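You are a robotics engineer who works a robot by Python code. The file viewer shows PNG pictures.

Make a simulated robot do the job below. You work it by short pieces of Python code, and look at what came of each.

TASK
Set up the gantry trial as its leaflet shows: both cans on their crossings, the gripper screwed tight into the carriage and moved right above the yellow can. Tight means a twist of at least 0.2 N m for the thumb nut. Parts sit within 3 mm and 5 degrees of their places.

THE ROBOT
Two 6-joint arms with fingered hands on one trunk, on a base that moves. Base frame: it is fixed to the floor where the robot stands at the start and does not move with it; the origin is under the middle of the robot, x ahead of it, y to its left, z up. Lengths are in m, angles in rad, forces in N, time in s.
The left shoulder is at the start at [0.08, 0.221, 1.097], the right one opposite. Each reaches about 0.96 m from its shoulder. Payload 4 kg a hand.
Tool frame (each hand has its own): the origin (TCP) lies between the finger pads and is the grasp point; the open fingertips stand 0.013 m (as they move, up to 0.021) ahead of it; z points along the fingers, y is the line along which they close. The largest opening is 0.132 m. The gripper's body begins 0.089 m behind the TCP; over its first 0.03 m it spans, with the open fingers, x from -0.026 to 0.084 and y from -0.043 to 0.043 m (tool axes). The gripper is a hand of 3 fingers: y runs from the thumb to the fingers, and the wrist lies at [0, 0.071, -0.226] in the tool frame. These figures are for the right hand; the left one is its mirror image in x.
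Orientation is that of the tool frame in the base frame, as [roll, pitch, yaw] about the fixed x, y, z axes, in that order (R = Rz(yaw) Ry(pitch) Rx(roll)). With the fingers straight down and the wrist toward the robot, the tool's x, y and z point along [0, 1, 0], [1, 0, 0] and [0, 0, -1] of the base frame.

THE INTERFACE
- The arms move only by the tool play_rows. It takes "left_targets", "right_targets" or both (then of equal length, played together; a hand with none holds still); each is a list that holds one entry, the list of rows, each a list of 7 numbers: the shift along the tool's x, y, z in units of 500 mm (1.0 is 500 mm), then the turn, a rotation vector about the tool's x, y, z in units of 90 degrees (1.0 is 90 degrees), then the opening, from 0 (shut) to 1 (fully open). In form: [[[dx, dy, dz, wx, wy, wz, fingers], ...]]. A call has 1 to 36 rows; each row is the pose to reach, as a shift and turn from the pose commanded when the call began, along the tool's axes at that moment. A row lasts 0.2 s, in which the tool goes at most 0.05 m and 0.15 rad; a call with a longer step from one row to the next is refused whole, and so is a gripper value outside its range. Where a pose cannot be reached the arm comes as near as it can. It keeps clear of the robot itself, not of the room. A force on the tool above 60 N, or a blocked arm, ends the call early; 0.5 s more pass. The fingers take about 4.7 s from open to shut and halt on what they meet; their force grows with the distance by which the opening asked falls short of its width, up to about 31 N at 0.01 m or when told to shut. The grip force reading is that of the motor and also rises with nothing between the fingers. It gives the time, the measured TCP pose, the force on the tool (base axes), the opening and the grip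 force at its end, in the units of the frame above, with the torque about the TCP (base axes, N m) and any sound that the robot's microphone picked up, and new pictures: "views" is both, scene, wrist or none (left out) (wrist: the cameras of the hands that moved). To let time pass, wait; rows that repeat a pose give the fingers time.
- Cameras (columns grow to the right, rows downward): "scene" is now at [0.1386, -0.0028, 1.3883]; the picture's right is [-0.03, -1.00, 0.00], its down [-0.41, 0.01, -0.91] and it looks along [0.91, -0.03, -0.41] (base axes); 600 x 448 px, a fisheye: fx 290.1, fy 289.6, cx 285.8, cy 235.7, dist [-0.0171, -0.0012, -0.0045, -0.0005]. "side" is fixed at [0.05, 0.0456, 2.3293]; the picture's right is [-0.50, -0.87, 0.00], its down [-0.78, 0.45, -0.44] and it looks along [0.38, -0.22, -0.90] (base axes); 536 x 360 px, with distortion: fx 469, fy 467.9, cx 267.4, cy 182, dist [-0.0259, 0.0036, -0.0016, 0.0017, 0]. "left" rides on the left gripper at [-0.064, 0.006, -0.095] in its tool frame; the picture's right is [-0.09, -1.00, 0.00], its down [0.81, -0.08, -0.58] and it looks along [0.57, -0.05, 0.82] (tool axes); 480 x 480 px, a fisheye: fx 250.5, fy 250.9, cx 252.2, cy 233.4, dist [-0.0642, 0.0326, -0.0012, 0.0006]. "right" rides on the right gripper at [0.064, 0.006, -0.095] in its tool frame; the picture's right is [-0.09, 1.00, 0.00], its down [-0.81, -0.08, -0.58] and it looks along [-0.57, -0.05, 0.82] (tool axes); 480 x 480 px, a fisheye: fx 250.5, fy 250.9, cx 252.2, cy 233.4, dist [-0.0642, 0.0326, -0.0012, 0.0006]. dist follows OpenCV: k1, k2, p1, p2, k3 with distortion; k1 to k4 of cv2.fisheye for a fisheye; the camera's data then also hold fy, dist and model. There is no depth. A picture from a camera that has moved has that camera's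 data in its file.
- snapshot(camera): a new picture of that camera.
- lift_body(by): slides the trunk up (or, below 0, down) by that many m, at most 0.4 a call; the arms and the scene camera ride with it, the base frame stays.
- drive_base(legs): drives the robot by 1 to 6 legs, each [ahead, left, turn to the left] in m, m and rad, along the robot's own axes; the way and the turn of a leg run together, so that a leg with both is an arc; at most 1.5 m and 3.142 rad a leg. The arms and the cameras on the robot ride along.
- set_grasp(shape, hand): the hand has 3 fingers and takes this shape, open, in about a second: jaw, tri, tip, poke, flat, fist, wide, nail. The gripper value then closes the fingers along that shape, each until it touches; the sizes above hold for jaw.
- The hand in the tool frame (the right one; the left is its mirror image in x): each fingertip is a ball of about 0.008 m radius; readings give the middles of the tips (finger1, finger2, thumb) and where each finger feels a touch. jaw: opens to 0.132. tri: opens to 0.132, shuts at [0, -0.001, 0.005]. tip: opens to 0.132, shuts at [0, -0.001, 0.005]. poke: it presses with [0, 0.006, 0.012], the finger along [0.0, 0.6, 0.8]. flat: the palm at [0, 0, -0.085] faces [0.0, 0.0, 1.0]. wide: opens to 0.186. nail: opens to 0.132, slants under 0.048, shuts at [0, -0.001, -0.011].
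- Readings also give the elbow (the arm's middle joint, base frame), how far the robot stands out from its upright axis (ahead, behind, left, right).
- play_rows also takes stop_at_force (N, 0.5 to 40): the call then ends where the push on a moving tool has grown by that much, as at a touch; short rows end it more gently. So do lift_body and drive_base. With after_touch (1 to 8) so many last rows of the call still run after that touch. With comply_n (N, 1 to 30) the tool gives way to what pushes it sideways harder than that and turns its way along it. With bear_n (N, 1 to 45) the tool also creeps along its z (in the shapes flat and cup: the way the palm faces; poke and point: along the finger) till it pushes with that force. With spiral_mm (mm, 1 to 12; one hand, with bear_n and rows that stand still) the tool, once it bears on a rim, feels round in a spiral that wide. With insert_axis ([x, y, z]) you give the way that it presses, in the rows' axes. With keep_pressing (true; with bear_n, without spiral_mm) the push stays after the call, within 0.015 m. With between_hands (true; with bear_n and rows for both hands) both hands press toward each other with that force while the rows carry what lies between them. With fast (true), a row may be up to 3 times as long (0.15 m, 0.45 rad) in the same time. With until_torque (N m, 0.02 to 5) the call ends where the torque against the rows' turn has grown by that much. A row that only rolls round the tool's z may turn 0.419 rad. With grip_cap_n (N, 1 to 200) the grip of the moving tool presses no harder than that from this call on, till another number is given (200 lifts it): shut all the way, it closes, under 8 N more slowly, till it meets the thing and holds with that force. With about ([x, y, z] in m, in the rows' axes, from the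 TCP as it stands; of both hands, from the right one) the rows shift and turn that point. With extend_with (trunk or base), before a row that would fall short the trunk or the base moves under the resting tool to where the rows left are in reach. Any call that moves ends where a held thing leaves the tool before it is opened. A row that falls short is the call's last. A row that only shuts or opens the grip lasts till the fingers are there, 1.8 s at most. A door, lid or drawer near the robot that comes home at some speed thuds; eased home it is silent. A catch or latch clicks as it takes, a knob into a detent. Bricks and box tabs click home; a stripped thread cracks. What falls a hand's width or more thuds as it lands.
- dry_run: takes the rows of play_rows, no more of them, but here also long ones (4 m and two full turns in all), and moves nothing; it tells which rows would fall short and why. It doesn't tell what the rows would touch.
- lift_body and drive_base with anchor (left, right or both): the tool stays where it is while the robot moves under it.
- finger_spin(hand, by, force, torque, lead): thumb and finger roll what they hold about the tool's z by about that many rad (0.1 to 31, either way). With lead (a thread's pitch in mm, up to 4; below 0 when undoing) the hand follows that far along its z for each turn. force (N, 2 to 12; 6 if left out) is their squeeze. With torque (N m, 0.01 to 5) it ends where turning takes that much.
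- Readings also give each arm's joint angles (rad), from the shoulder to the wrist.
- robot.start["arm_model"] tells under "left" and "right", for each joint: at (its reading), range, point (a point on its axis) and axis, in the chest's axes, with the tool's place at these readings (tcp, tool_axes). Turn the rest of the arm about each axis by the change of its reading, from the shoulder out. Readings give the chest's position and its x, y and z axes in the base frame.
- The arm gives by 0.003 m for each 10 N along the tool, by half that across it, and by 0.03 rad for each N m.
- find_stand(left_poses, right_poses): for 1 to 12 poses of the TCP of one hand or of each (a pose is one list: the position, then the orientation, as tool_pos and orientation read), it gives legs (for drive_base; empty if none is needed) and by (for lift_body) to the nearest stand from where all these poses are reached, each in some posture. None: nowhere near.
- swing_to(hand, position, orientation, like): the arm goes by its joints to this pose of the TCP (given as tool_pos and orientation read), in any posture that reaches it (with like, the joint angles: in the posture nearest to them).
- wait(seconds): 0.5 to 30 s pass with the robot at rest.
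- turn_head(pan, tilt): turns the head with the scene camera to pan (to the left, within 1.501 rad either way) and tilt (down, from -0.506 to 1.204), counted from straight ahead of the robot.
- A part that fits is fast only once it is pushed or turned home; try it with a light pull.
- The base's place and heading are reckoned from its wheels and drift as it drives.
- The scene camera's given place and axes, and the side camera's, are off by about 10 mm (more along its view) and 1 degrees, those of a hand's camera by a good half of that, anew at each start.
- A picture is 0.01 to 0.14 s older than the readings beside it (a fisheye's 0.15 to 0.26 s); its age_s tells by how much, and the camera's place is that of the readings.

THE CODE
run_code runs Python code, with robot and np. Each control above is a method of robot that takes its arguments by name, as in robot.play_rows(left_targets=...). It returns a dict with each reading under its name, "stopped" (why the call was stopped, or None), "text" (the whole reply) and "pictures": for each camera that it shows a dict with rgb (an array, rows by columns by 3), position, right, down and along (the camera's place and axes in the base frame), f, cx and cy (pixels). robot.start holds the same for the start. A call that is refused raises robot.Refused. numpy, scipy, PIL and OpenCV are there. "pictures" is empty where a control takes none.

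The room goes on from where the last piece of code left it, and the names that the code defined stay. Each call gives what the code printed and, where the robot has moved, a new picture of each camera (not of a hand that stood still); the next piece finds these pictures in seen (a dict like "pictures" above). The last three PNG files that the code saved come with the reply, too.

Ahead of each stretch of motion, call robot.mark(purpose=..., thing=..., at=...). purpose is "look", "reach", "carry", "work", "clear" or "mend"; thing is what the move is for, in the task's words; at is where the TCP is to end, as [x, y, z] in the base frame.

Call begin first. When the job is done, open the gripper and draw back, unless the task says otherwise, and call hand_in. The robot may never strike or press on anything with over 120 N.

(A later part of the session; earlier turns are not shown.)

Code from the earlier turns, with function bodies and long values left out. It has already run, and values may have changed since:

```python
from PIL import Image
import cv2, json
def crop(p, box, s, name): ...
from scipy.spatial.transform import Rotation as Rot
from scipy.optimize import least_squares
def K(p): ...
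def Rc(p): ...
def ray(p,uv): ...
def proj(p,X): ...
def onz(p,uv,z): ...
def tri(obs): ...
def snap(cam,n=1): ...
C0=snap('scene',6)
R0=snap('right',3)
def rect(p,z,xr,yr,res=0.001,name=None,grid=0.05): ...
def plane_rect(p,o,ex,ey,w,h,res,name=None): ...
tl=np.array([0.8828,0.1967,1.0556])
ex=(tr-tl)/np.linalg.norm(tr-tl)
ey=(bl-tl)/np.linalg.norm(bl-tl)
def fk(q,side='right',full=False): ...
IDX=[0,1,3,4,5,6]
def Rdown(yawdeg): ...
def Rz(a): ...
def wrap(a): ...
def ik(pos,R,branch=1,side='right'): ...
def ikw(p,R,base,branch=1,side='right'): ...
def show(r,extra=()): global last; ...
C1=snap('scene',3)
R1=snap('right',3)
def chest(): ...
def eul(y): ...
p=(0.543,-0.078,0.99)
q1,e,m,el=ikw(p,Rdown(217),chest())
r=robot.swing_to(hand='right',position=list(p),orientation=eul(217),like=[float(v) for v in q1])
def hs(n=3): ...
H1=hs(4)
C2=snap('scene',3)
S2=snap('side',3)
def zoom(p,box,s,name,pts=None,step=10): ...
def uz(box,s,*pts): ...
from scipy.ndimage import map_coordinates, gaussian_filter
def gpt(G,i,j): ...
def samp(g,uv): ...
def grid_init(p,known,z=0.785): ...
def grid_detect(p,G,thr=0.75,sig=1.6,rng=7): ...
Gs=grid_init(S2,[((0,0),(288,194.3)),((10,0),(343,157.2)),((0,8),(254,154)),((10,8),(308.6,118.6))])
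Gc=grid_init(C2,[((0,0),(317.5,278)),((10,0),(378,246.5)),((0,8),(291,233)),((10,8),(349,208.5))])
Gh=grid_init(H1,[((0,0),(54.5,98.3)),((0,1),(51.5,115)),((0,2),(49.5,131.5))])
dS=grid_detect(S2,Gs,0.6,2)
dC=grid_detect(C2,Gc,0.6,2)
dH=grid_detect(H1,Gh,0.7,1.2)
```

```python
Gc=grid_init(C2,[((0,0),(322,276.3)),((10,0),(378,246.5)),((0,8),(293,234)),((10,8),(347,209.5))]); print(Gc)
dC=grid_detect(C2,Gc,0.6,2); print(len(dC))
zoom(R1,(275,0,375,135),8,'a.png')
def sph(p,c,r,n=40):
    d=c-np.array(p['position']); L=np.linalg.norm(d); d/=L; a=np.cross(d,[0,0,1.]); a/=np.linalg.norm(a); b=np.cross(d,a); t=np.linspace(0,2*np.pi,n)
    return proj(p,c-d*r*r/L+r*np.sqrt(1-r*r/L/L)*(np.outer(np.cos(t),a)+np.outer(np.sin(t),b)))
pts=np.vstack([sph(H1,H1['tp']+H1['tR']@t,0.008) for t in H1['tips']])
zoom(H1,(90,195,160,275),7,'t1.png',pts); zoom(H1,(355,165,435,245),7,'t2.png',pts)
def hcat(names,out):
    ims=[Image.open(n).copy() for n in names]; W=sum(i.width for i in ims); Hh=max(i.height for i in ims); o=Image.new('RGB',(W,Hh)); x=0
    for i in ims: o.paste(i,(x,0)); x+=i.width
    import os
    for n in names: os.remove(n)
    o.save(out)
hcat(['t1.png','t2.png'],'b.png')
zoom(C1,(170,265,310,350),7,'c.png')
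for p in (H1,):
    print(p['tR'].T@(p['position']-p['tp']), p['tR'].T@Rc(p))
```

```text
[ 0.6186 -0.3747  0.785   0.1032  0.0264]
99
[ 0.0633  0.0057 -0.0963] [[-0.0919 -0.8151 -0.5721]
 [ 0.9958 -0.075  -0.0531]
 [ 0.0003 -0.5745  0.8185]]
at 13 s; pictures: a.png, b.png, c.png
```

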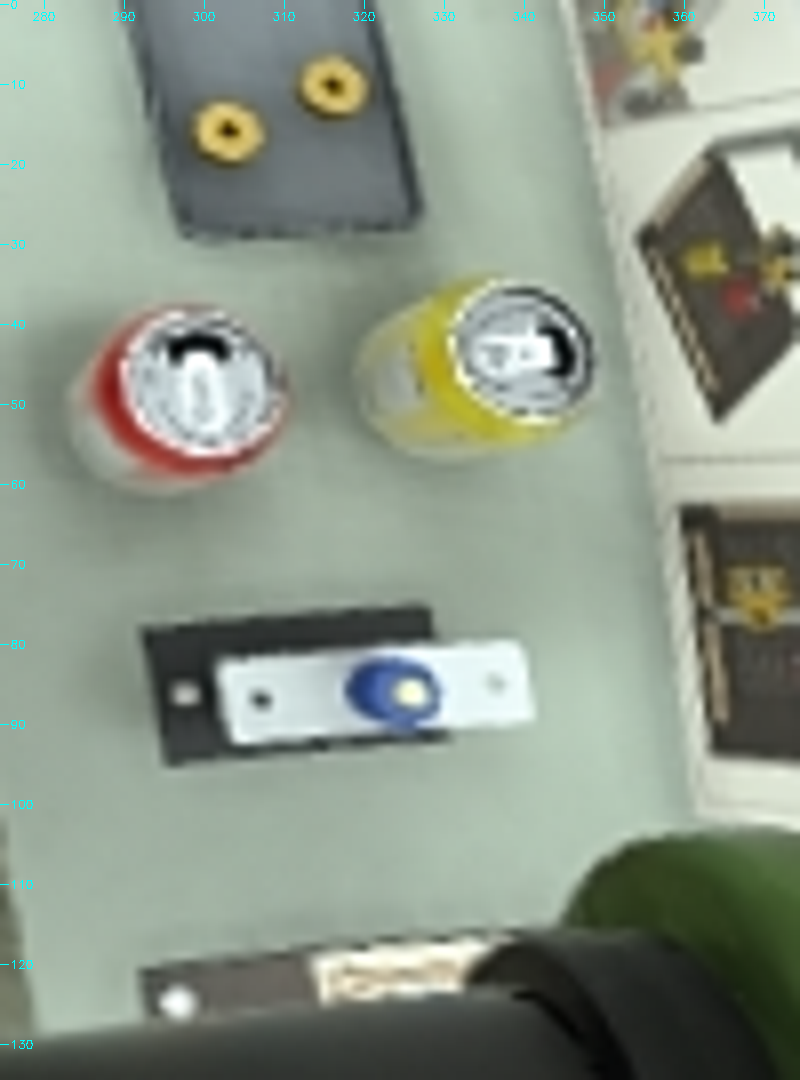

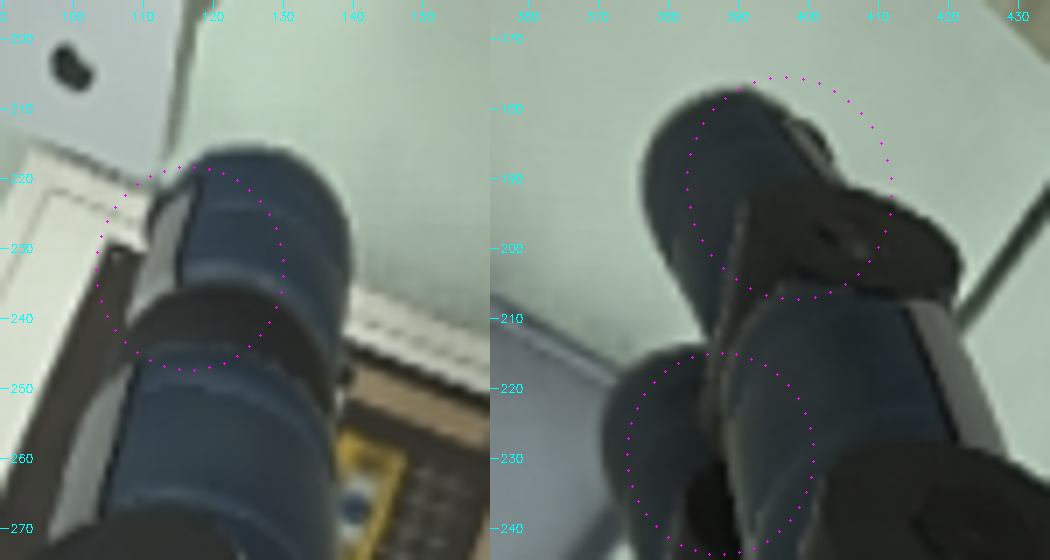

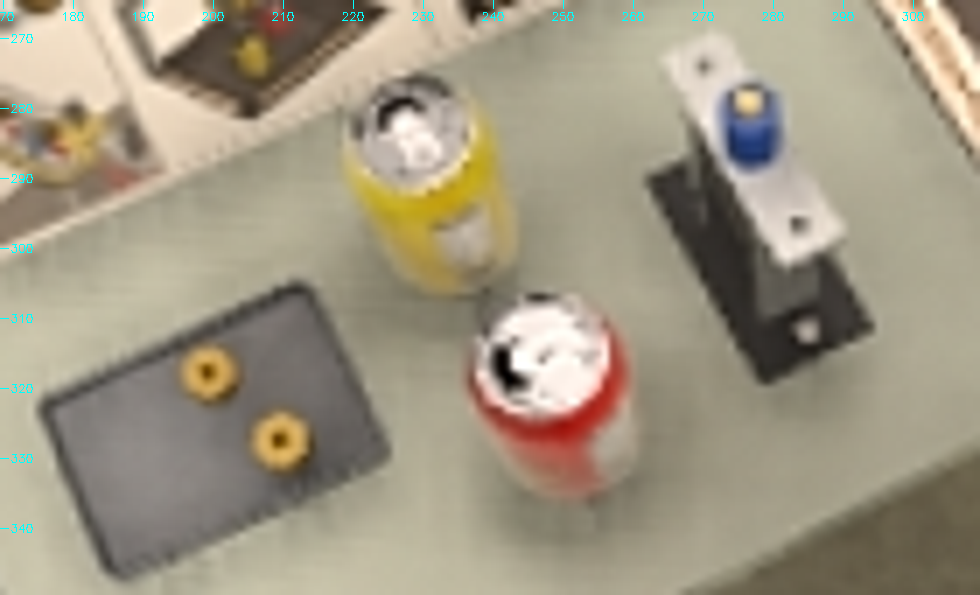

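```python
views={'H1':H1,'R1':R1,'C':C2,'S':S2,'C0':C0}
cam_of=lambda n:{'H':'h','R':'h','C':'c','S':'s'}[n[0]]
OBS={}
def ob(view,box,s,**kw):
    for k,uv in kw.items(): OBS[(view,k)]=uz(box,s,uv)[0] if box is not None else uv
ob('H1',None,1,red=(265.3,166.3),yel=(216.3,274),nut1=(318.5,245.5),nut2=(326.2,215.6),ghn=(117.7,111.4),ghf=(99.8,204.1),sbolt=(168.8,92.6),hexa=(77.8,183.2),bolt0=(87.7,52.1))
ob('R1',(275,0),8,red=(201,381),yel=(523,351),nut1=(333,86),nut2=(229,131),ghn=(261,699),ghf=(497,683),sbolt=(186,693),hexa=(409,692),bolt0=(177,1002))
ob('C',(170,265),7,red=(544,356),yel=(413,134),nut1=(208,372),nut2=(280,440),ghn=(799,223),ghf=(705,65),sbolt=(807,330),hexa=(749,100))
ob('C',(255,130),5,bolt0=(340,847),bolt1=(776,591),bk0=(820,387),ck0=(579,136),sf0=(477,146),sn0=(552,217),cpl0=(431,146),cpn0=(538,251))
ob('S',(220,30),5,bolt0=(354,931),bolt1=(796,623),bk0=(786,455),ck0=(536,191),sf0=(426,212),sn0=(505,291),cpl0=(380,219),cpn0=(491,334),ghn=(172,940),ghf=(96,844),hexa=(132,868))
ob('S',None,1,red=(224,240.5),yel=(202,212.8),nut1=(174,250.5),nut2=(186.5,258.3))
ob('C0',(200,300),5,nut1=(254,331),nut2=(298,399),red=(586,331),yel=(523,146),ghf=(795,152),sbolt=(812,440))
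GO={'H1':dH,'C':dC,'S':dS}
TIPS=[(H1['tips'][2],(125.7,230)),(H1['tips'][0],(390.6,193)),(H1['tips'][1],(383.5,228))]
CT=np.array([0.064,0.006,-0.0955]); CR=H1['tR'].T@Rc(H1)
def corr(p,d,e=None):
    q=dict(p); R=Rc(p); pos=np.array(p['position'])+R@d[:3]; R=R@cv2.Rodrigues(np.array(d[3:],float))[0]
    if e is not None: pos=pos+e[:3]; R=cv2.Rodrigues(np.array(e[3:],float))[0]@R
    q['position']=pos; q['right'],q['down'],q['along']=R.T; return q
G=np.array([0.62,-0.373,0.785,0.105,0.026]); DC={'h':np.zeros(6),'c':np.zeros(6),'s':np.zeros(6)}; PT={}; EV={}
def BA(verbose=True):
    global G,PT,SD
    names=sorted({k for v,k in OBS if sum(1 for vv,kk in OBS if kk==k)>1}); vs=list(views)
    for k in names:
        if k not in PT: PT[k]=tri([(views[v],uv) for (v,kk),uv in OBS.items() if kk==k])[0]
    x0=np.r_[G,DC['h'],DC['c'],DC['s'],np.concatenate([EV.get(v,np.zeros(6)) for v in vs]),np.concatenate([PT[k] for k in names])]
    def un(x): return x[:5],{'h':x[5:11],'c':x[11:17],'s':x[17:23]},{v:x[23+6*i:29+6*i] for i,v in enumerate(vs)},dict(zip(names,x[23+6*len(vs):].reshape(-1,3)))
    byv={v:[k for (vv,k) in OBS if vv==v and k in names] for v in vs}
    def f(x,rep=False):
        g,dc,ev,pt=un(x); r=[]
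        for v in vs:
            p=corr(views[v],dc[cam_of(v)],ev[v]); ks=byv[v]
            if ks:
                e=proj(p,[pt[k] for k in ks])-np.array([OBS[(v,k)] for k in ks]); r.append(e.ravel()/0.4)
                if rep: print(v,{k:tuple(np.round(ee,1)) for k,ee in zip(ks,e) if np.abs(ee).max()>0.8})
            if v in GO and len(GO[v]):
                d=GO[v]; e=proj(p,gpt(g,d[:,0],d[:,1]))-d[:,2:]; r.append(e.ravel()/0.4)
                if rep: print(v,'grid rms %.2f'%np.sqrt((e**2).mean()),'ev',np.round(ev[v]*1000,1))
            r.append(ev[v]/(np.array([.003]*3+[.004]*3) if v=='C0' else np.array([.0005]*3+[.0015]*3)))
        tc=dict(H1); tc['position']=CT; tc['right'],tc['down'],tc['along']=CR.T; tc=corr(tc,dc['h'])
        e=proj(tc,[t for t,_ in TIPS])-np.array([u for _,u in TIPS]); r.append(e.ravel()/2.5)
        if rep: print('tips',np.round(e,1).tolist())
        r+= [dc['h']/np.array([.004,.004,.007,.008,.008,.008]),dc['c']/np.array([.008,.008,.015,.015,.015,.015]),dc['s']/np.array([.008,.008,.015,.015,.015,.015])]
        return np.concatenate(r)
    s=least_squares(f,x0,loss='soft_l1',f_scale=2,x_scale=0.002,max_nfev=25)
    g,dc,ev,pt=un(s.x); G=g.copy(); DC.update(dc); EV.update(ev); PT.update(pt)
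    sd=np.sqrt(np.diag(np.linalg.inv(s.jac.T@s.jac))); gs,dcs,_,SD=un(sd)
    if verbose:
        f(s.x,True); print('G',G,gs); print('hand',dc['h'],dcs['h'])
        for k in names: print(k,pt[k],np.round(SD[k]*1000,1))
def V(n): return corr(views[n],DC[cam_of(n)],EV.get(n))
BA()
```

```text
H1 {}
H1 grid rms 0.13 ev [-0.1 -0.  -0.  -0.2 -0.2 -0.1]
R1 {}
C {}
C grid rms 0.15 ev [ 0.1  0.   0.   0.1  0.1 -0.2]
S {}
S grid rms 0.06 ev [ 0.   0.  -0.   0.   0.  -0.1]
C0 {}
tips [[-0.8, 1.0], [0.4, -0.2], [-1.5, 0.6]]
G [ 0.6084 -0.3609  0.8089  0.1085  0.0254] [0.0019 0.0018 0.0028 0.0049 0.0002]
hand [-0.0015  0.002  -0.0085  0.0006  0.0015 -0.0035] [0.001  0.0008 0.0014 0.002  0.0037 0.0038]
bk0 [ 0.5915 -0.668   1.0655] [4.7 6.3 7.5]
bolt0 [ 0.5317 -0.3238  0.8129] [1.6 1.7 3. ]
bolt1 [ 0.577  -0.7345  0.8081] [ 5.5  8.2 12.1]
ck0 [ 0.8445 -0.645   1.0709] [6.2 5.8 6.8]
cpl0 [ 0.8912 -0.5524  1.0494] [6.7 5.3 7.3]
cpn0 [ 0.772  -0.5652  1.0504] [6.  5.5 7.8]
ghf [ 0.6318 -0.1832  0.9257] [1.7 1.3 2.4]
ghn [ 0.5471 -0.1917  0.9273] [1.3 1.3 3. ]
hexa [ 0.5882 -0.1867  0.9689] [1.4 1.2 2.2]
nut1 [0.6172 0.0767 0.8217] [1.7 1.8 2.9]
nut2 [0.5736 0.0531 0.8219] [1.4 1.6 2.9]
red [ 0.5352 -0.0737  0.919 ] [1.1 1.1 2.7]
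sbolt [ 0.5413 -0.1927  0.8091] [1.3 1.2 3.6]
sf0 [ 0.8788 -0.5821  1.0513] [6.6 5.5 7.2]
sn0 [ 0.7952 -0.5913  1.0528] [6.1 5.6 7.5]
yel [ 0.6487 -0.0553  0.9219] [1.7 1.4 2.3]
at 13 s; pictures: none, as the robot has not moved
```

```python
def circ(c,r,n=60,a0=0,a1=2*np.pi):
    t=np.linspace(a0,a1,n,endpoint=False); return np.c_[c[0]+r*np.cos(t),c[1]+r*np.sin(t),np.full(n,c[2])]
def fitcirc(P):
    s=least_squares(lambda x:np.hypot(P[:,0]-x[0],P[:,1]-x[1])-x[2],[P[:,0].mean(),P[:,1].mean(),0.02],loss='soft_l1',f_scale=0.0003); return s.x,np.std(s.fun)
b=(180,95)
print(fitcirc(onz(V('H1'),uz(b,5,(430,185),(613,355),(430,530),(246,360),(300,237),(560,234),(300,478),(562,474)),0.922)))
print(fitcirc(onz(V('H1'),uz(b,5,(175,794),(319,895),(190,997),(48,890),(85,820),(275,826),(88,962),(282,968)),0.922)))
print('shoulder',fitcirc(onz(V('H1'),uz(b,5,(425,127),(216,310),(628,310),(280,185),(570,185)),0.905)))
print('foot',fitcirc(onz(V('H1'),uz(b,5,(400,69),(300,110),(500,104),(270,150),(540,148)),0.806)))
CMD={'p':np.array([0.543,-0.078,0.99]),'R':Rdown(217),'g':1.0}
def meas(r=None):
    r=r or last
    return np.array(r['right_tool_pos']),Rot.from_euler('xyz',r['right_orientation']).as_matrix()
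def mkrows(poses):
    p0,R0_=CMD['p'],CMD['R']
    return [[float(v) for v in np.r_[R0_.T@(p-p0)/0.5,Rot.from_matrix(R0_.T@R).as_rotvec()/(np.pi/2),np.clip(g,0,1)]] for p,R,g in poses]
def path(wps,step=0.03,astep=0.11,gstep=0.045,blend=0.0,ease=True):
    P=[CMD['p']];Rs=[CMD['R']];Gp=[CMD['g']]
    for w in wps:
        P.append(np.array(w[0],float)); Rs.append(Rs[-1] if w[1] is None else (Rdown(w[1]) if np.isscalar(w[1]) else w[1])); Gp.append(Gp[-1] if len(w)<3 or w[2] is None else w[2])
    rv=np.array([Rot.from_matrix(Rs[0].T@R).as_rotvec() for R in Rs]); X=np.c_[np.array(P),rv,Gp]
    d=np.diff(X,axis=0); c=np.maximum.reduce([np.linalg.norm(d[:,:3],axis=1)/step,np.linalg.norm(d[:,3:6],axis=1)/astep,np.abs(d[:,6])/gstep,np.full(len(d),1e-3)])
    T=np.r_[0,np.cumsum(c)]; w=max(blend,1.5 if ease else 1e-3); n=max(1,int(np.ceil(T[-1]+w-1e-2)))
    out=[]
    for t in np.arange(1,n+1)*(T[-1]+w)/n:
        ts=np.linspace(t-w,t,21); x=np.array([np.interp(ts,T,X[:,k]).mean() for k in range(7)])
        out.append((x[:3],Rs[0]@Rot.from_rotvec(x[3:6]).as_matrix(),x[6]))
    return out
def play(poses,quiet=False,**kw):
    global last
    r=robot.play_rows(right_targets=[mkrows(poses)],**kw); last=r
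    CMD['p'],CMD['R'],CMD['g']=poses[-1]
    p,R=meas(r)
    if r['stopped'] or any(k in kw for k in ('bear_n','comply_n')): CMD['p']=p.copy()
    if 'comply_n' in kw or (r['stopped'] and np.linalg.norm(Rot.from_matrix(R@CMD['R'].T).as_rotvec())>0.015): CMD['R']=R
    if not quiet:
        show(r); print('meas-cmd mm',np.round((p-CMD['p'])*1000,1),'mrad',np.round(Rot.from_matrix(R@CMD['R'].T).as_rotvec()*1000,1))
    return r
def go(*wps,step=0.03,astep=0.11,blend=0.0,**kw): return play(path(wps,step,astep,blend=blend),**kw)
def grip(g,n=1,**kw): return play([(CMD['p'],CMD['R'],g)]*n,**kw)
def dry(poses): print(len(poses),'rows;',robot.dry_run(right_targets=[mkrows(poses)])['text'])
```

```text
(array([ 0.535 , -0.0736,  0.0269]), np.float64(0.0001896889667312924))
(array([ 0.6503, -0.0547,  0.0272]), np.float64(0.0006499416814606093))
shoulder (array([ 0.5351, -0.0738,  0.0328]), np.float64(0.00016814566586823007))
foot (array([ 0.5378, -0.0716,  0.0349]), np.float64(0.00022676781769470335))
at 13 s; pictures: none, as the robot has not moved
```

```python
robot.mark(purpose='reach',thing='red can',at=[0.535,-0.0736,0.893])
r=go(((0.535,-0.0736,0.95),217,0.85),((0.535,-0.0736,0.893),217,0.66),step=0.015)
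H2=hs(3)
```

```text
stopped stopped in row 10 (right hand): the force on the tool passed its limit at 61 N (the readings are from after the stop); the commanded pose is now the measured one
time_s 16.6
right_tool_pos [0.5396, -0.0692, 0.9245]
right_orientation [3.025, 0.013, -2.481]
right_ft_force [0.7, -0.6, 6.6]
right_moment [0.27, 0.21, -0.05]
right_width 0.0948
right_grip_force 0.1
right_fingertips [[0.0126, 0.0569, 0.0059], [-0.0122, 0.0576, 0.0054], [-0.0003, -0.0554, 0.0042]]
right_joint angles [-0.628, 0.019, 0.0, 1.885, 2.539, 1.819, 1.365]
chest position [0.1225, -0.0396, 1.4552]
** right_touch [[0.0148, 0.0572, 0.0119], [-0.009, 0.0609, 0.014], None]
** right joints allow a turn about the tool's z of [0.175, -0.873]
** stops so far 1, the hardest at 61 N
** stopped in row 10 (right hand) the force on the tool passed its limit at 61 N (the readings are from after the stop); the commanded pose is now the measured one
meas-cmd mm [0. 0. 0.] mrad [0. 0. 0.]
at 17 s; hardest force stop 61 N; pictures: scene, right, side
```

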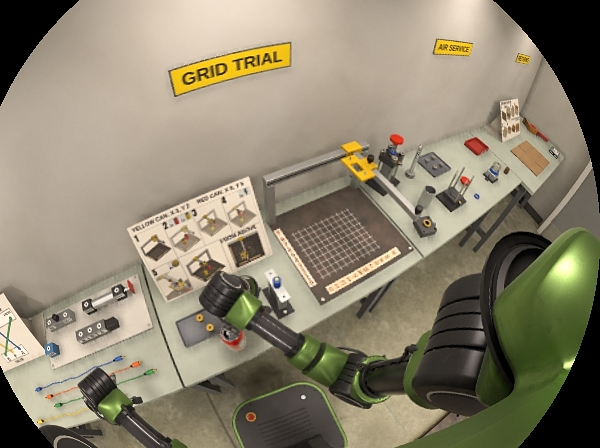

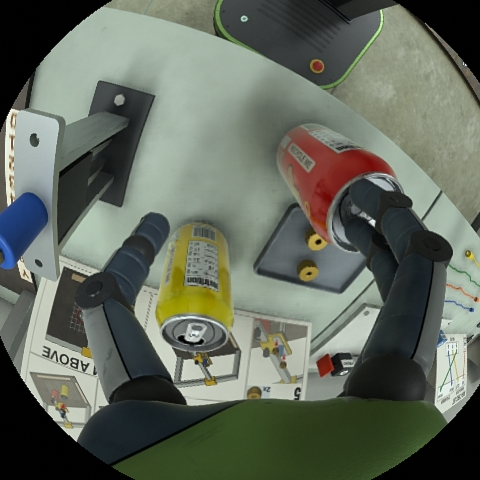

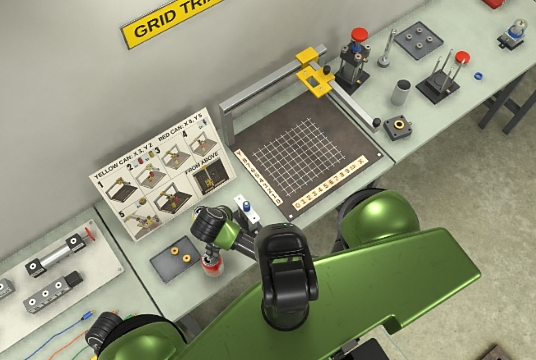

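```python
print(last['text'])
sv=dict(CMD)
CMD.update({'p':np.array([0.543,-0.078,0.99]),'R':Rdown(217),'g':1.0})
print(np.array(mkrows(path([((0.535,-0.0736,0.95),217,0.85),((0.535,-0.0736,0.893),217,0.66)],0.015,0.11))))
CMD.update(sv)
views['H2']=H2
h=V('H2')
pts=np.vstack([proj(h,circ((0.535,-0.0736,0.922),0.027)),proj(h,circ((0.535,-0.0736,0.806),0.033)),proj(h,circ((0.6503,-0.0547,0.922),0.027)),proj(h,[PT[k] for k in ('nut1','nut2','ghn','ghf','sbolt')])])
zoom(H2,(0,40,480,400),2.5,'a.png',pts,20)
C3=snap('scene',3); S3=snap('side',3)
zoom(C3,(170,260,310,370),7,'b.png'); zoom(S3,(140,185,280,295),7,'c.png')
```

```text
time_s: 16.6
left_tool_pos: [0.4039, 0.3882, 0.9116]
left_orientation: [2.776, -0.35, 1.636]
left_ft_force: [0.2, 0.2, -0.6]
left_moment: [-0.03, -0.02, -0.02]
left_width: 0.1318
left_grip_force: 0.1
left_shape: jaw
left_fingertips: [[-0.012, 0.0741, 0.0045], [0.012, 0.0736, 0.0056], [-0.0009, -0.0747, 0.0042]]
left_joint angles: [0.578, -0.403, 0.0, 2.192, -0.487, -1.894, -0.586]
left_elbow: [0.1076, 0.1212, 1.0969]
right_tool_pos: [0.5396, -0.0692, 0.9245]
right_orientation: [3.025, 0.013, -2.481]
right_ft_force: [0.7, -0.6, 6.6]
right_moment: [0.27, 0.21, -0.05]
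right_width: 0.0948
right_grip_force: 0.1
right_shape: jaw
right_fingertips: [[0.0126, 0.0569, 0.0059], [-0.0122, 0.0576, 0.0054], [-0.0003, -0.0554, 0.0042]]
right_touch: [[0.0148, 0.0572, 0.0119], [-0.009, 0.0609, 0.014], -]
right_joint angles: [-0.628, 0.019, 0.0, 1.885, 2.539, 1.819, 1.365]
right_elbow: [0.2375, -0.2348, 1.0798]
right joints allow a turn about the tool's z of: [0.175, -0.873]
trunk travel left (down, up): [-0.709, 0.131]
robot x, y, heading: [0.1225, -0.0397, 0.003]
stands out: [0.477, 0.29, 0.448, 0.32]
chest position: [0.1225, -0.0396, 1.4552]
chest axes: [[1.0, 0.0006, -0.0008], [-0.0006, 1.0, -0.0005], [0.0008, 0.0005, 1.0]]
head pan, tilt: [-0.398, 0.948]
stops so far: 1, the hardest at 61 N
stopped in row 10 (right hand): the force on the tool passed its limit at 61 N (the readings are from after the stop); the commanded pose is now the measured one
[[0.0006 0.0014 0.0068 0.     0.     0.     0.9873]
 [0.0024 0.0053 0.0255 0.     0.     0.     0.9522]
 [0.0044 0.0098 0.0472 0.     0.     0.     0.9115]
 [0.0064 0.0142 0.069  0.     0.     0.     0.8708]
 [0.0074 0.0165 0.0921 0.     0.     0.     0.83  ]
 [0.0075 0.0167 0.1165 0.     0.     0.     0.7893]
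 [0.0075 0.0167 0.1409 0.     0.     0.     0.7485]
 [0.0075 0.0167 0.1653 0.     0.     0.     0.7077]
 [0.0075 0.0167 0.1864 0.     0.     0.     0.6727]
 [0.0075 0.0167 0.194  0.     0.     0.     0.66  ]]
at 17 s; pictures: a.png, b.png, c.png
```

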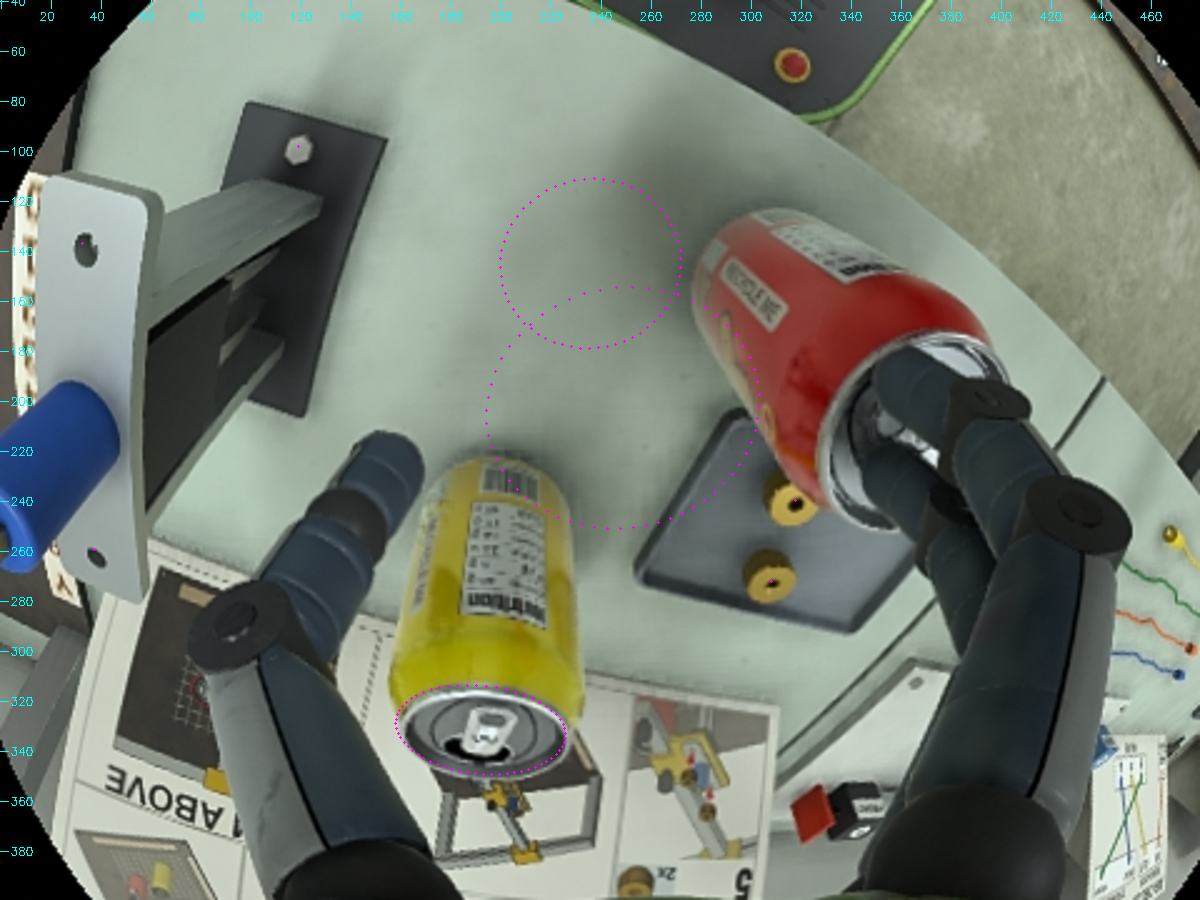

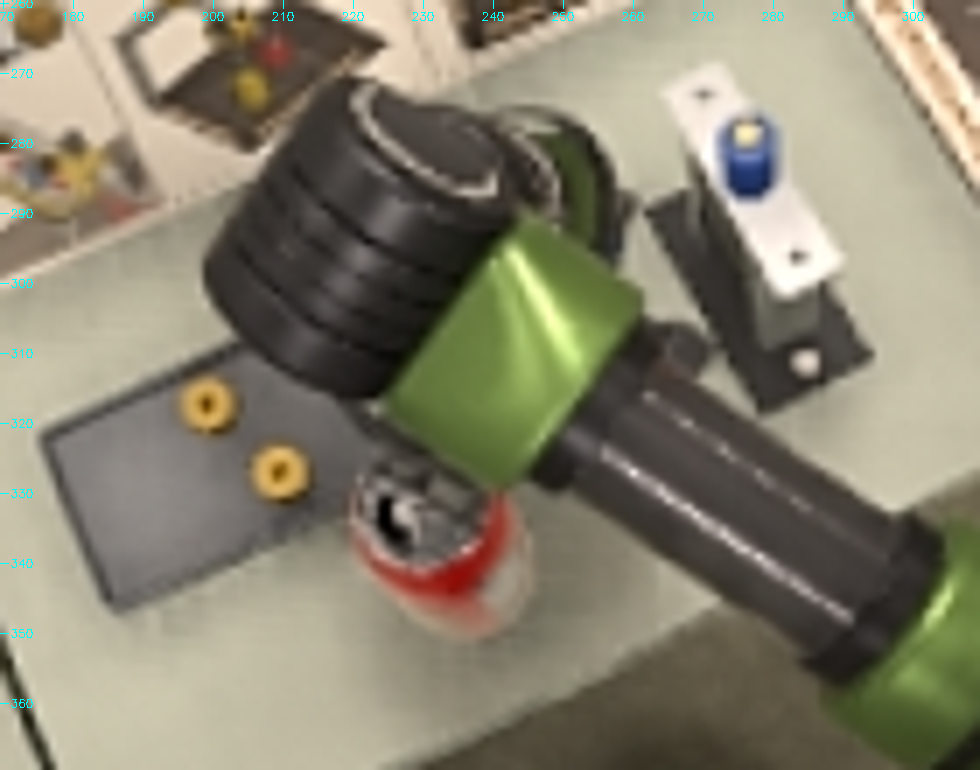

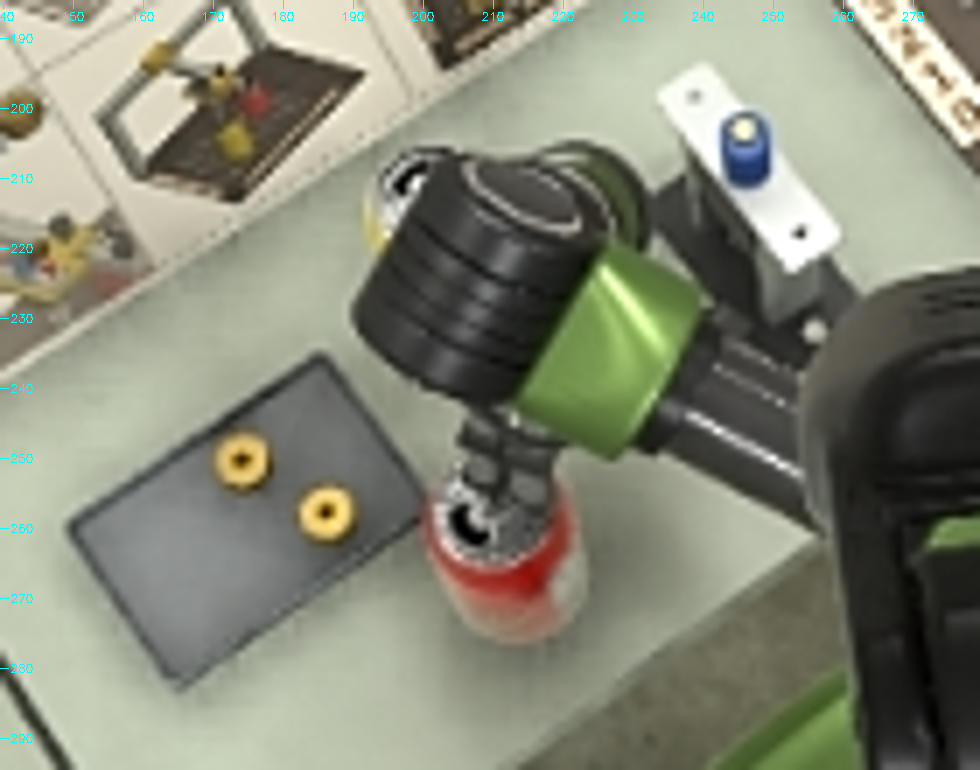

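```python
b=(0,40)
c,_=fitcirc(onz(h,uz(b,2.5,(940,330),(880,350),(835,400),(818,460),(840,510),(885,531),(990,345),(1008,375)),0.922)); print(c,_)
pts=np.vstack([proj(h,circ((c[0],c[1],0.922),0.027)),proj(h,circ((c[0],c[1],0.905),0.033)),proj(h,circ((c[0],c[1],0.811),0.033))])
zoom(H2,(260,105,430,270),6,'a.png',pts,10)
```

```text
[ 0.5041 -0.011   0.0273] 0.0003200256102800648
at 17 s; pictures: a.png
```

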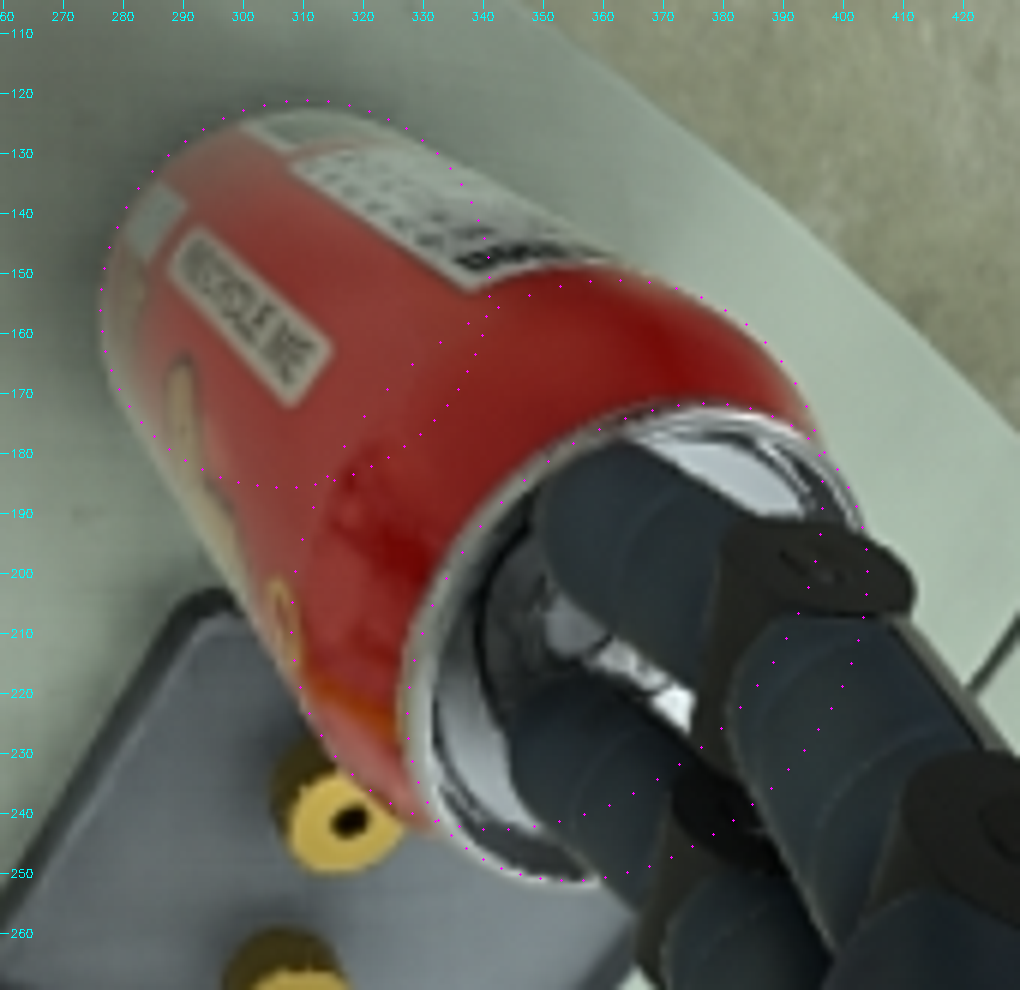

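```python
for y in (217,225,232): print(ikw((0.504,-0.011,0.955),Rdown(y),chest())[2], ikw((0.53,-0.05,1.07),Rdown(y),chest())[2])
robot.mark(purpose='mend',thing='red can',at=[0.504,-0.011,0.952])
p0=CMD['p'].copy()
r=go((p0+[0,0,0.028],CMD['R'],0.72),((0.504,-0.011,0.952),230,0.78),step=0.02,astep=0.08) if not CMD.update(g=0.72) else None
H3=hs(3); views['H3']=H3; h=V('H3')
pts=np.vstack([proj(h,circ((c[0],c[1],0.922),0.027)),proj(h,circ((c[0],c[1],0.905),0.033)),proj(h,[PT[k] for k in ('nut1','nut2','ghn','ghf','sbolt','hexa')])])
zoom(H3,(0,40,480,400),2.5,'a.png',pts,20)
```

```text
[1.0019 1.2406 0.6939 0.4833 0.001  1.5309] [ 1.1176  1.3513  0.4648  0.6021 -0.1599  1.8939]
[0.9981 1.2157 0.6639 0.4706 0.0836 1.6334] [ 1.1167  1.3289  0.4336  0.5552 -0.0876  1.9809]
[0.9976 1.1935 0.6378 0.4513 0.1565 1.7231] [ 1.1189  1.3092  0.4069  0.5077 -0.026   2.0582]
stopped None
time_s 18.7
right_tool_pos [0.5043, -0.0119, 0.9505]
right_orientation [-3.128, -0.004, -2.269]
right_ft_force [0.0, 0.4, 0.0]
right_moment [-0.01, -0.01, 0.02]
right_width 0.1028
right_grip_force 0.0
right_fingertips [[0.0118, 0.0589, 0.0052], [-0.0119, 0.0586, 0.0045], [-0.0007, -0.0603, 0.0037]]
right_joint angles [-0.881, 0.042, 0.0, 1.913, 2.389, 1.868, 1.314]
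chest position [0.1227, -0.0394, 1.4553]
** right joints allow a turn about the tool's z of [0.175, -1.047]
** stops so far 1, the hardest at 61 N
meas-cmd mm [ 0.3 -0.9 -1.5] mrad [-11.8  -7.8  -0. ]
at 19 s; pictures: scene, right, side, a.png
```

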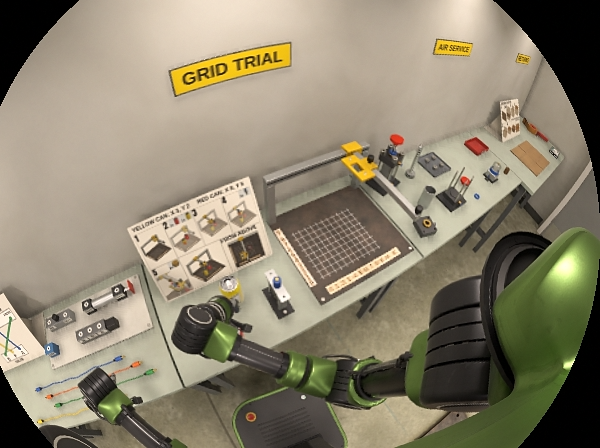

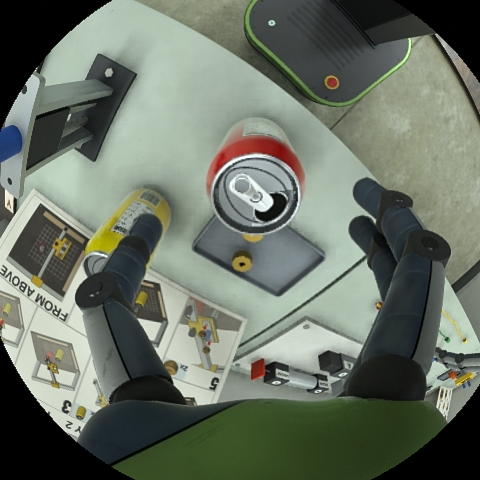

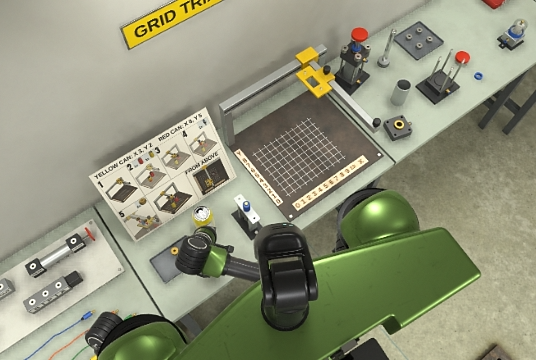

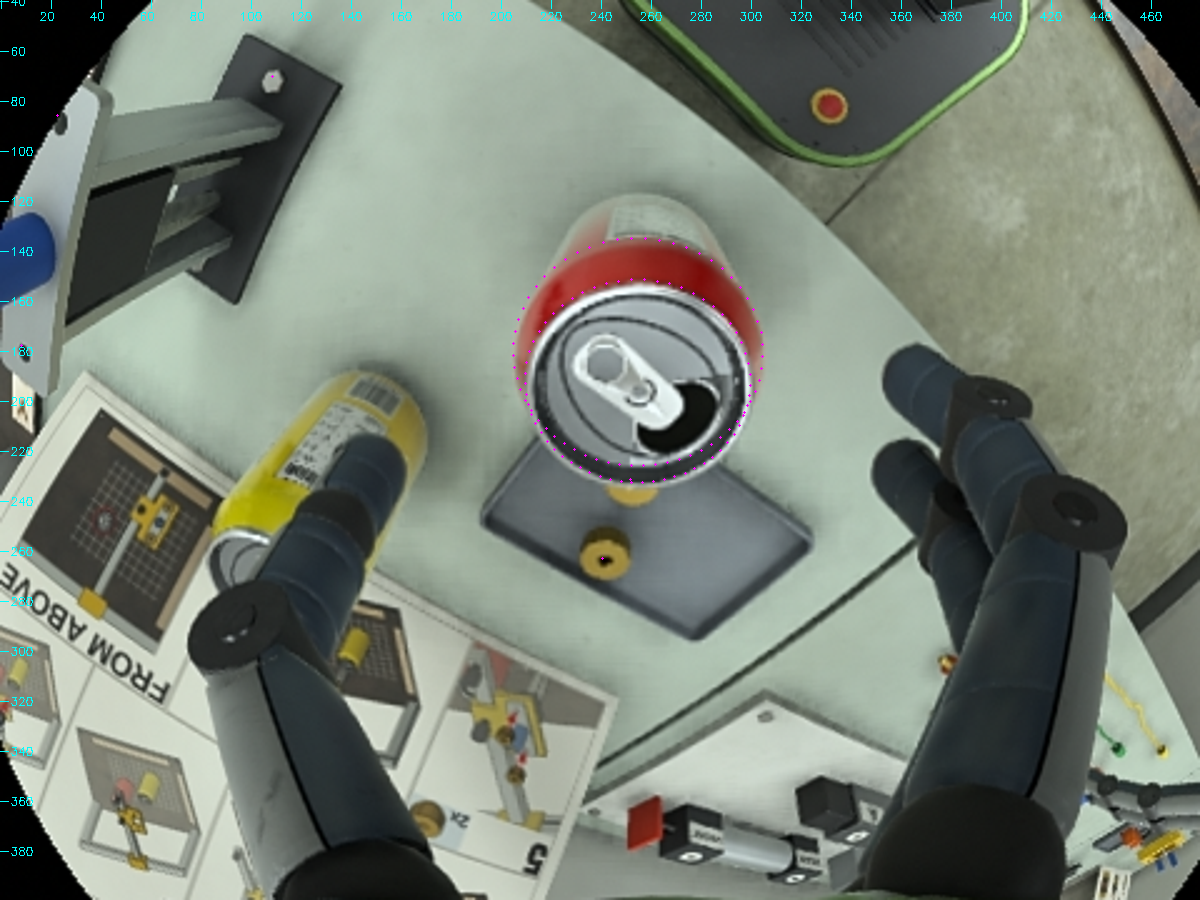

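```python
def sync():
    CMD['p'],CMD['R']=meas()
sync()
robot.mark(purpose='reach',thing='red can',at=[0.504,-0.011,0.893])
r=go(((0.504,-0.0108,0.893),230,0.60),step=0.012,stop_at_force=6,views='wrist')
H4=hs(2); views['H4']=H4; h=V('H4')
pts=np.vstack([proj(h,circ((c[0],c[1],0.922),0.027)),proj(h,circ((c[0],c[1],0.905),0.033)),proj(h,[PT[k] for k in ('nut1','nut2','ghn','ghf','sbolt','hexa')])])
zoom(H4,(0,40,480,440),2.5,'a.png',pts,20)
```

```text
stopped None
time_s 21.7
right_tool_pos [0.5023, -0.0096, 0.8944]
right_orientation [-3.142, -0.001, -2.267]
right_ft_force [0.1, -0.2, -0.3]
right_moment [0.0, 0.0, 0.04]
right_width 0.0793
right_grip_force 0.1
right_fingertips [[0.0119, 0.049, 0.0042], [-0.0117, 0.0477, 0.0044], [0.0002, -0.0491, 0.0043]]
right_joint angles [-0.878, 0.014, 0.0, 1.78, 2.429, 1.745, 1.428]
chest position [0.1226, -0.0394, 1.4553]
** right joints allow a turn about the tool's z of [0.349, -1.047]
** stops so far 1, the hardest at 61 N
meas-cmd mm [-1.7  1.2  1.4] mrad [-0.5  1.   1.9]
at 22 s; pictures: scene, right, side, a.png
```

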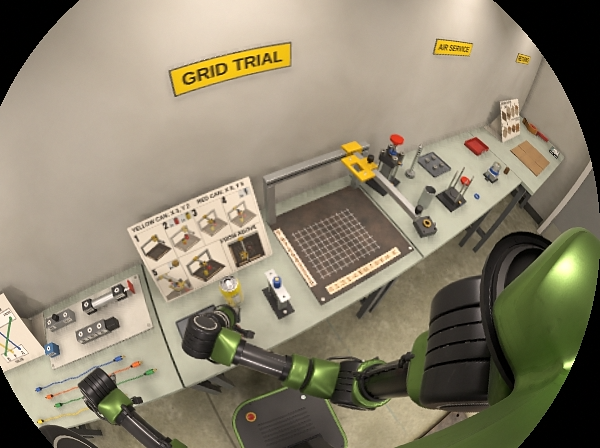

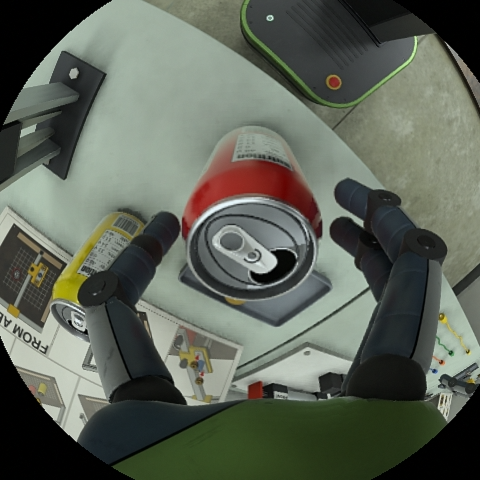

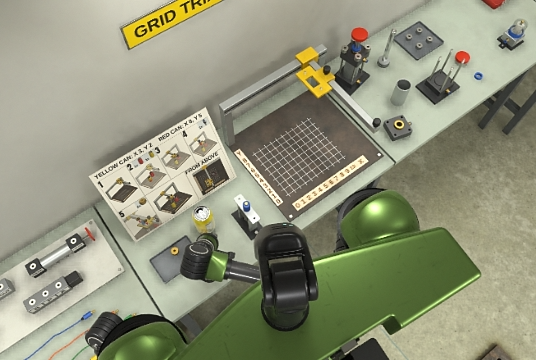

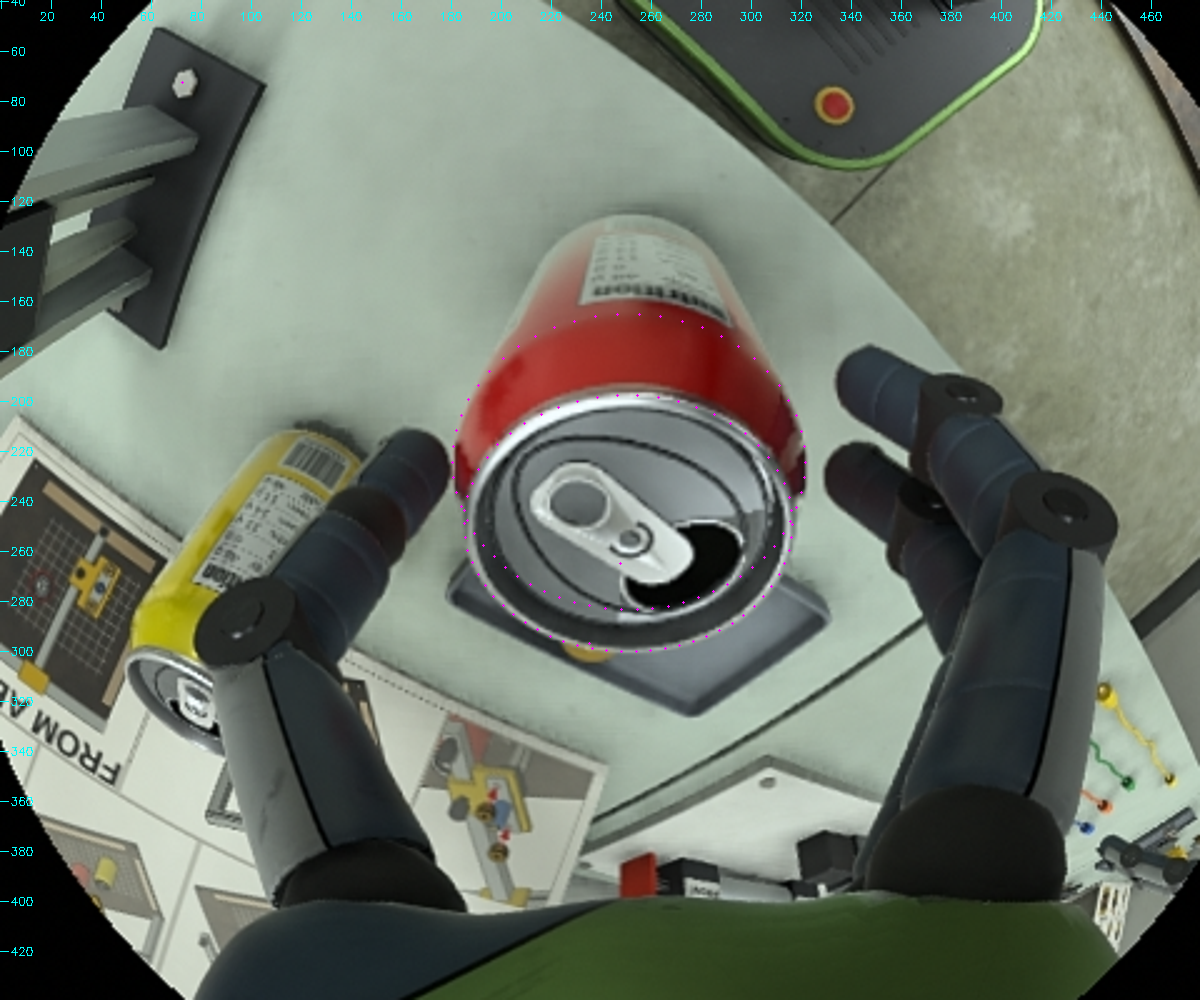

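```python
print('cam-derived tcp',H4['position']-H4['tR']@CT, H3['position']-H3['tR']@CT,H3['tp'])
CMD['p']=np.array([0.5028,-0.0099,0.894])
r=play([(np.array([0.504,-0.0108,0.894]),CMD['R'],0.56),(np.array([0.504,-0.0108,0.894]),CMD['R'],0.0)],grip_cap_n=14)
H5=hs(2); views['H5']=H5
print(gpt(G,8,5),gpt(G,3,2))
def chk(poses,every=2):
    for p,R,g in poses[::-1][::every][::-1]:
        q,e,m,el=ikw(p,R,chest()); print(np.round(p,3),np.round(q[IDX],2),'%.3f'%e,'m %.2f j%d'%(m.min(),m.argmin()+1),np.round(el,2))
T=gpt(G,8,5)[0]
ps=path([((0.504,-0.0108,0.96),230),((0.54,-0.06,1.075),238),((0.60,-0.2,1.09),228),((0.66,-0.33,1.07),215),((T[0],T[1],0.935),200)],0.035,0.11,blend=2.5)
chk(ps); dry(ps)
```

```text
cam-derived tcp [ 0.5038 -0.0087  0.8955] [ 0.5053 -0.0093  0.9521] [ 0.5043 -0.0119  0.9505]
stopped None
time_s 23.3
right_tool_pos [0.5059, -0.0104, 0.8937]
right_orientation [-3.142, -0.001, -2.267]
right_ft_force [0.3, 0.4, -0.8]
right_moment [0.01, -0.01, -0.02]
right_width 0.0575
right_grip_force 13.6
right_fingertips [[0.0115, 0.0381, 0.0053], [-0.0121, 0.0379, 0.0042], [-0.0001, -0.037, 0.0032]]
right_joint angles [-0.873, 0.014, 0.0, 1.78, 2.429, 1.742, 1.424]
chest position [0.1227, -0.0394, 1.4553]
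** right_touch [[0.0102, 0.0324, 0.005], [-0.0101, 0.0316, 0.0047], [-0.0007, -0.0304, 0.0051]]
** right joints allow a turn about the tool's z of [0.349, -1.047]
** stops so far 1, the hardest at 61 N
meas-cmd mm [ 1.9  0.4 -0.3] mrad [-0.5  1.   1.9]
[[ 0.7566 -0.549   0.8089]] [[ 0.6671 -0.4311  0.8089]]
[ 0.504 -0.011  0.901] [-0.87  0.02  1.79  2.43  1.76  1.41] 0.000 m 0.25 j5 [ 0.23 -0.23  1.08]
[ 0.506 -0.014  0.952] [-0.86  0.04  1.92  2.41  1.85  1.3 ] 0.000 m 0.15 j5 [ 0.24 -0.22  1.08]
[ 0.521 -0.034  1.014] [-0.8   0.08  2.07  2.4   1.92  1.08] 0.000 m 0.09 j5 [ 0.25 -0.21  1.08]
[ 0.541 -0.066  1.066] [-0.69  0.13  2.18  2.42  1.96  0.87] 0.000 m 0.05 j5 [ 0.27 -0.2   1.09]
[ 0.567 -0.122  1.082] [-0.53  0.14  2.22  2.45  1.95  0.76] 0.000 m 0.06 j5 [ 0.28 -0.21  1.09]
[ 0.594 -0.185  1.087] [-0.34  0.16  2.22  2.5   1.92  0.69] 0.000 m 0.09 j5 [ 0.29 -0.23  1.09]
[ 0.622 -0.247  1.083] [-0.17  0.19  2.16  2.55  1.86  0.67] 0.000 m 0.14 j5 [ 0.31 -0.24  1.09]
[ 0.65  -0.308  1.072] [-0.02  0.24  2.06  2.58  1.8   0.67] 0.000 m 0.21 j5 [ 0.33 -0.26  1.1 ]
[ 0.676 -0.366  1.048] [0.1  0.28 1.92 2.61 1.69 0.69] 0.000 m 0.25 j4 [ 0.34 -0.27  1.11]
[ 0.7   -0.42   1.014] [0.21 0.32 1.74 2.63 1.56 0.73] 0.000 m 0.23 j4 [ 0.35 -0.29  1.11]
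[ 0.724 -0.475  0.981] [0.3  0.4  1.52 2.64 1.43 0.78] 0.000 m 0.22 j4 [ 0.37 -0.31  1.12]
[ 0.747 -0.527  0.948] [0.37 0.5  1.26 2.63 1.29 0.85] 0.000 m 0.24 j4 [ 0.4  -0.34  1.15]
[ 0.757 -0.549  0.935] [0.4  0.56 1.12 2.61 1.22 0.89] 0.000 m 0.25 j4 [ 0.41 -0.35  1.16]
25 rows; every row is in reach
right fingertips at the last pose, as now bent (base frame): [[0.733, -0.518, 0.93], [0.756, -0.51, 0.93], [0.77, -0.584, 0.932]]
at 23 s; pictures: scene, right, side
```

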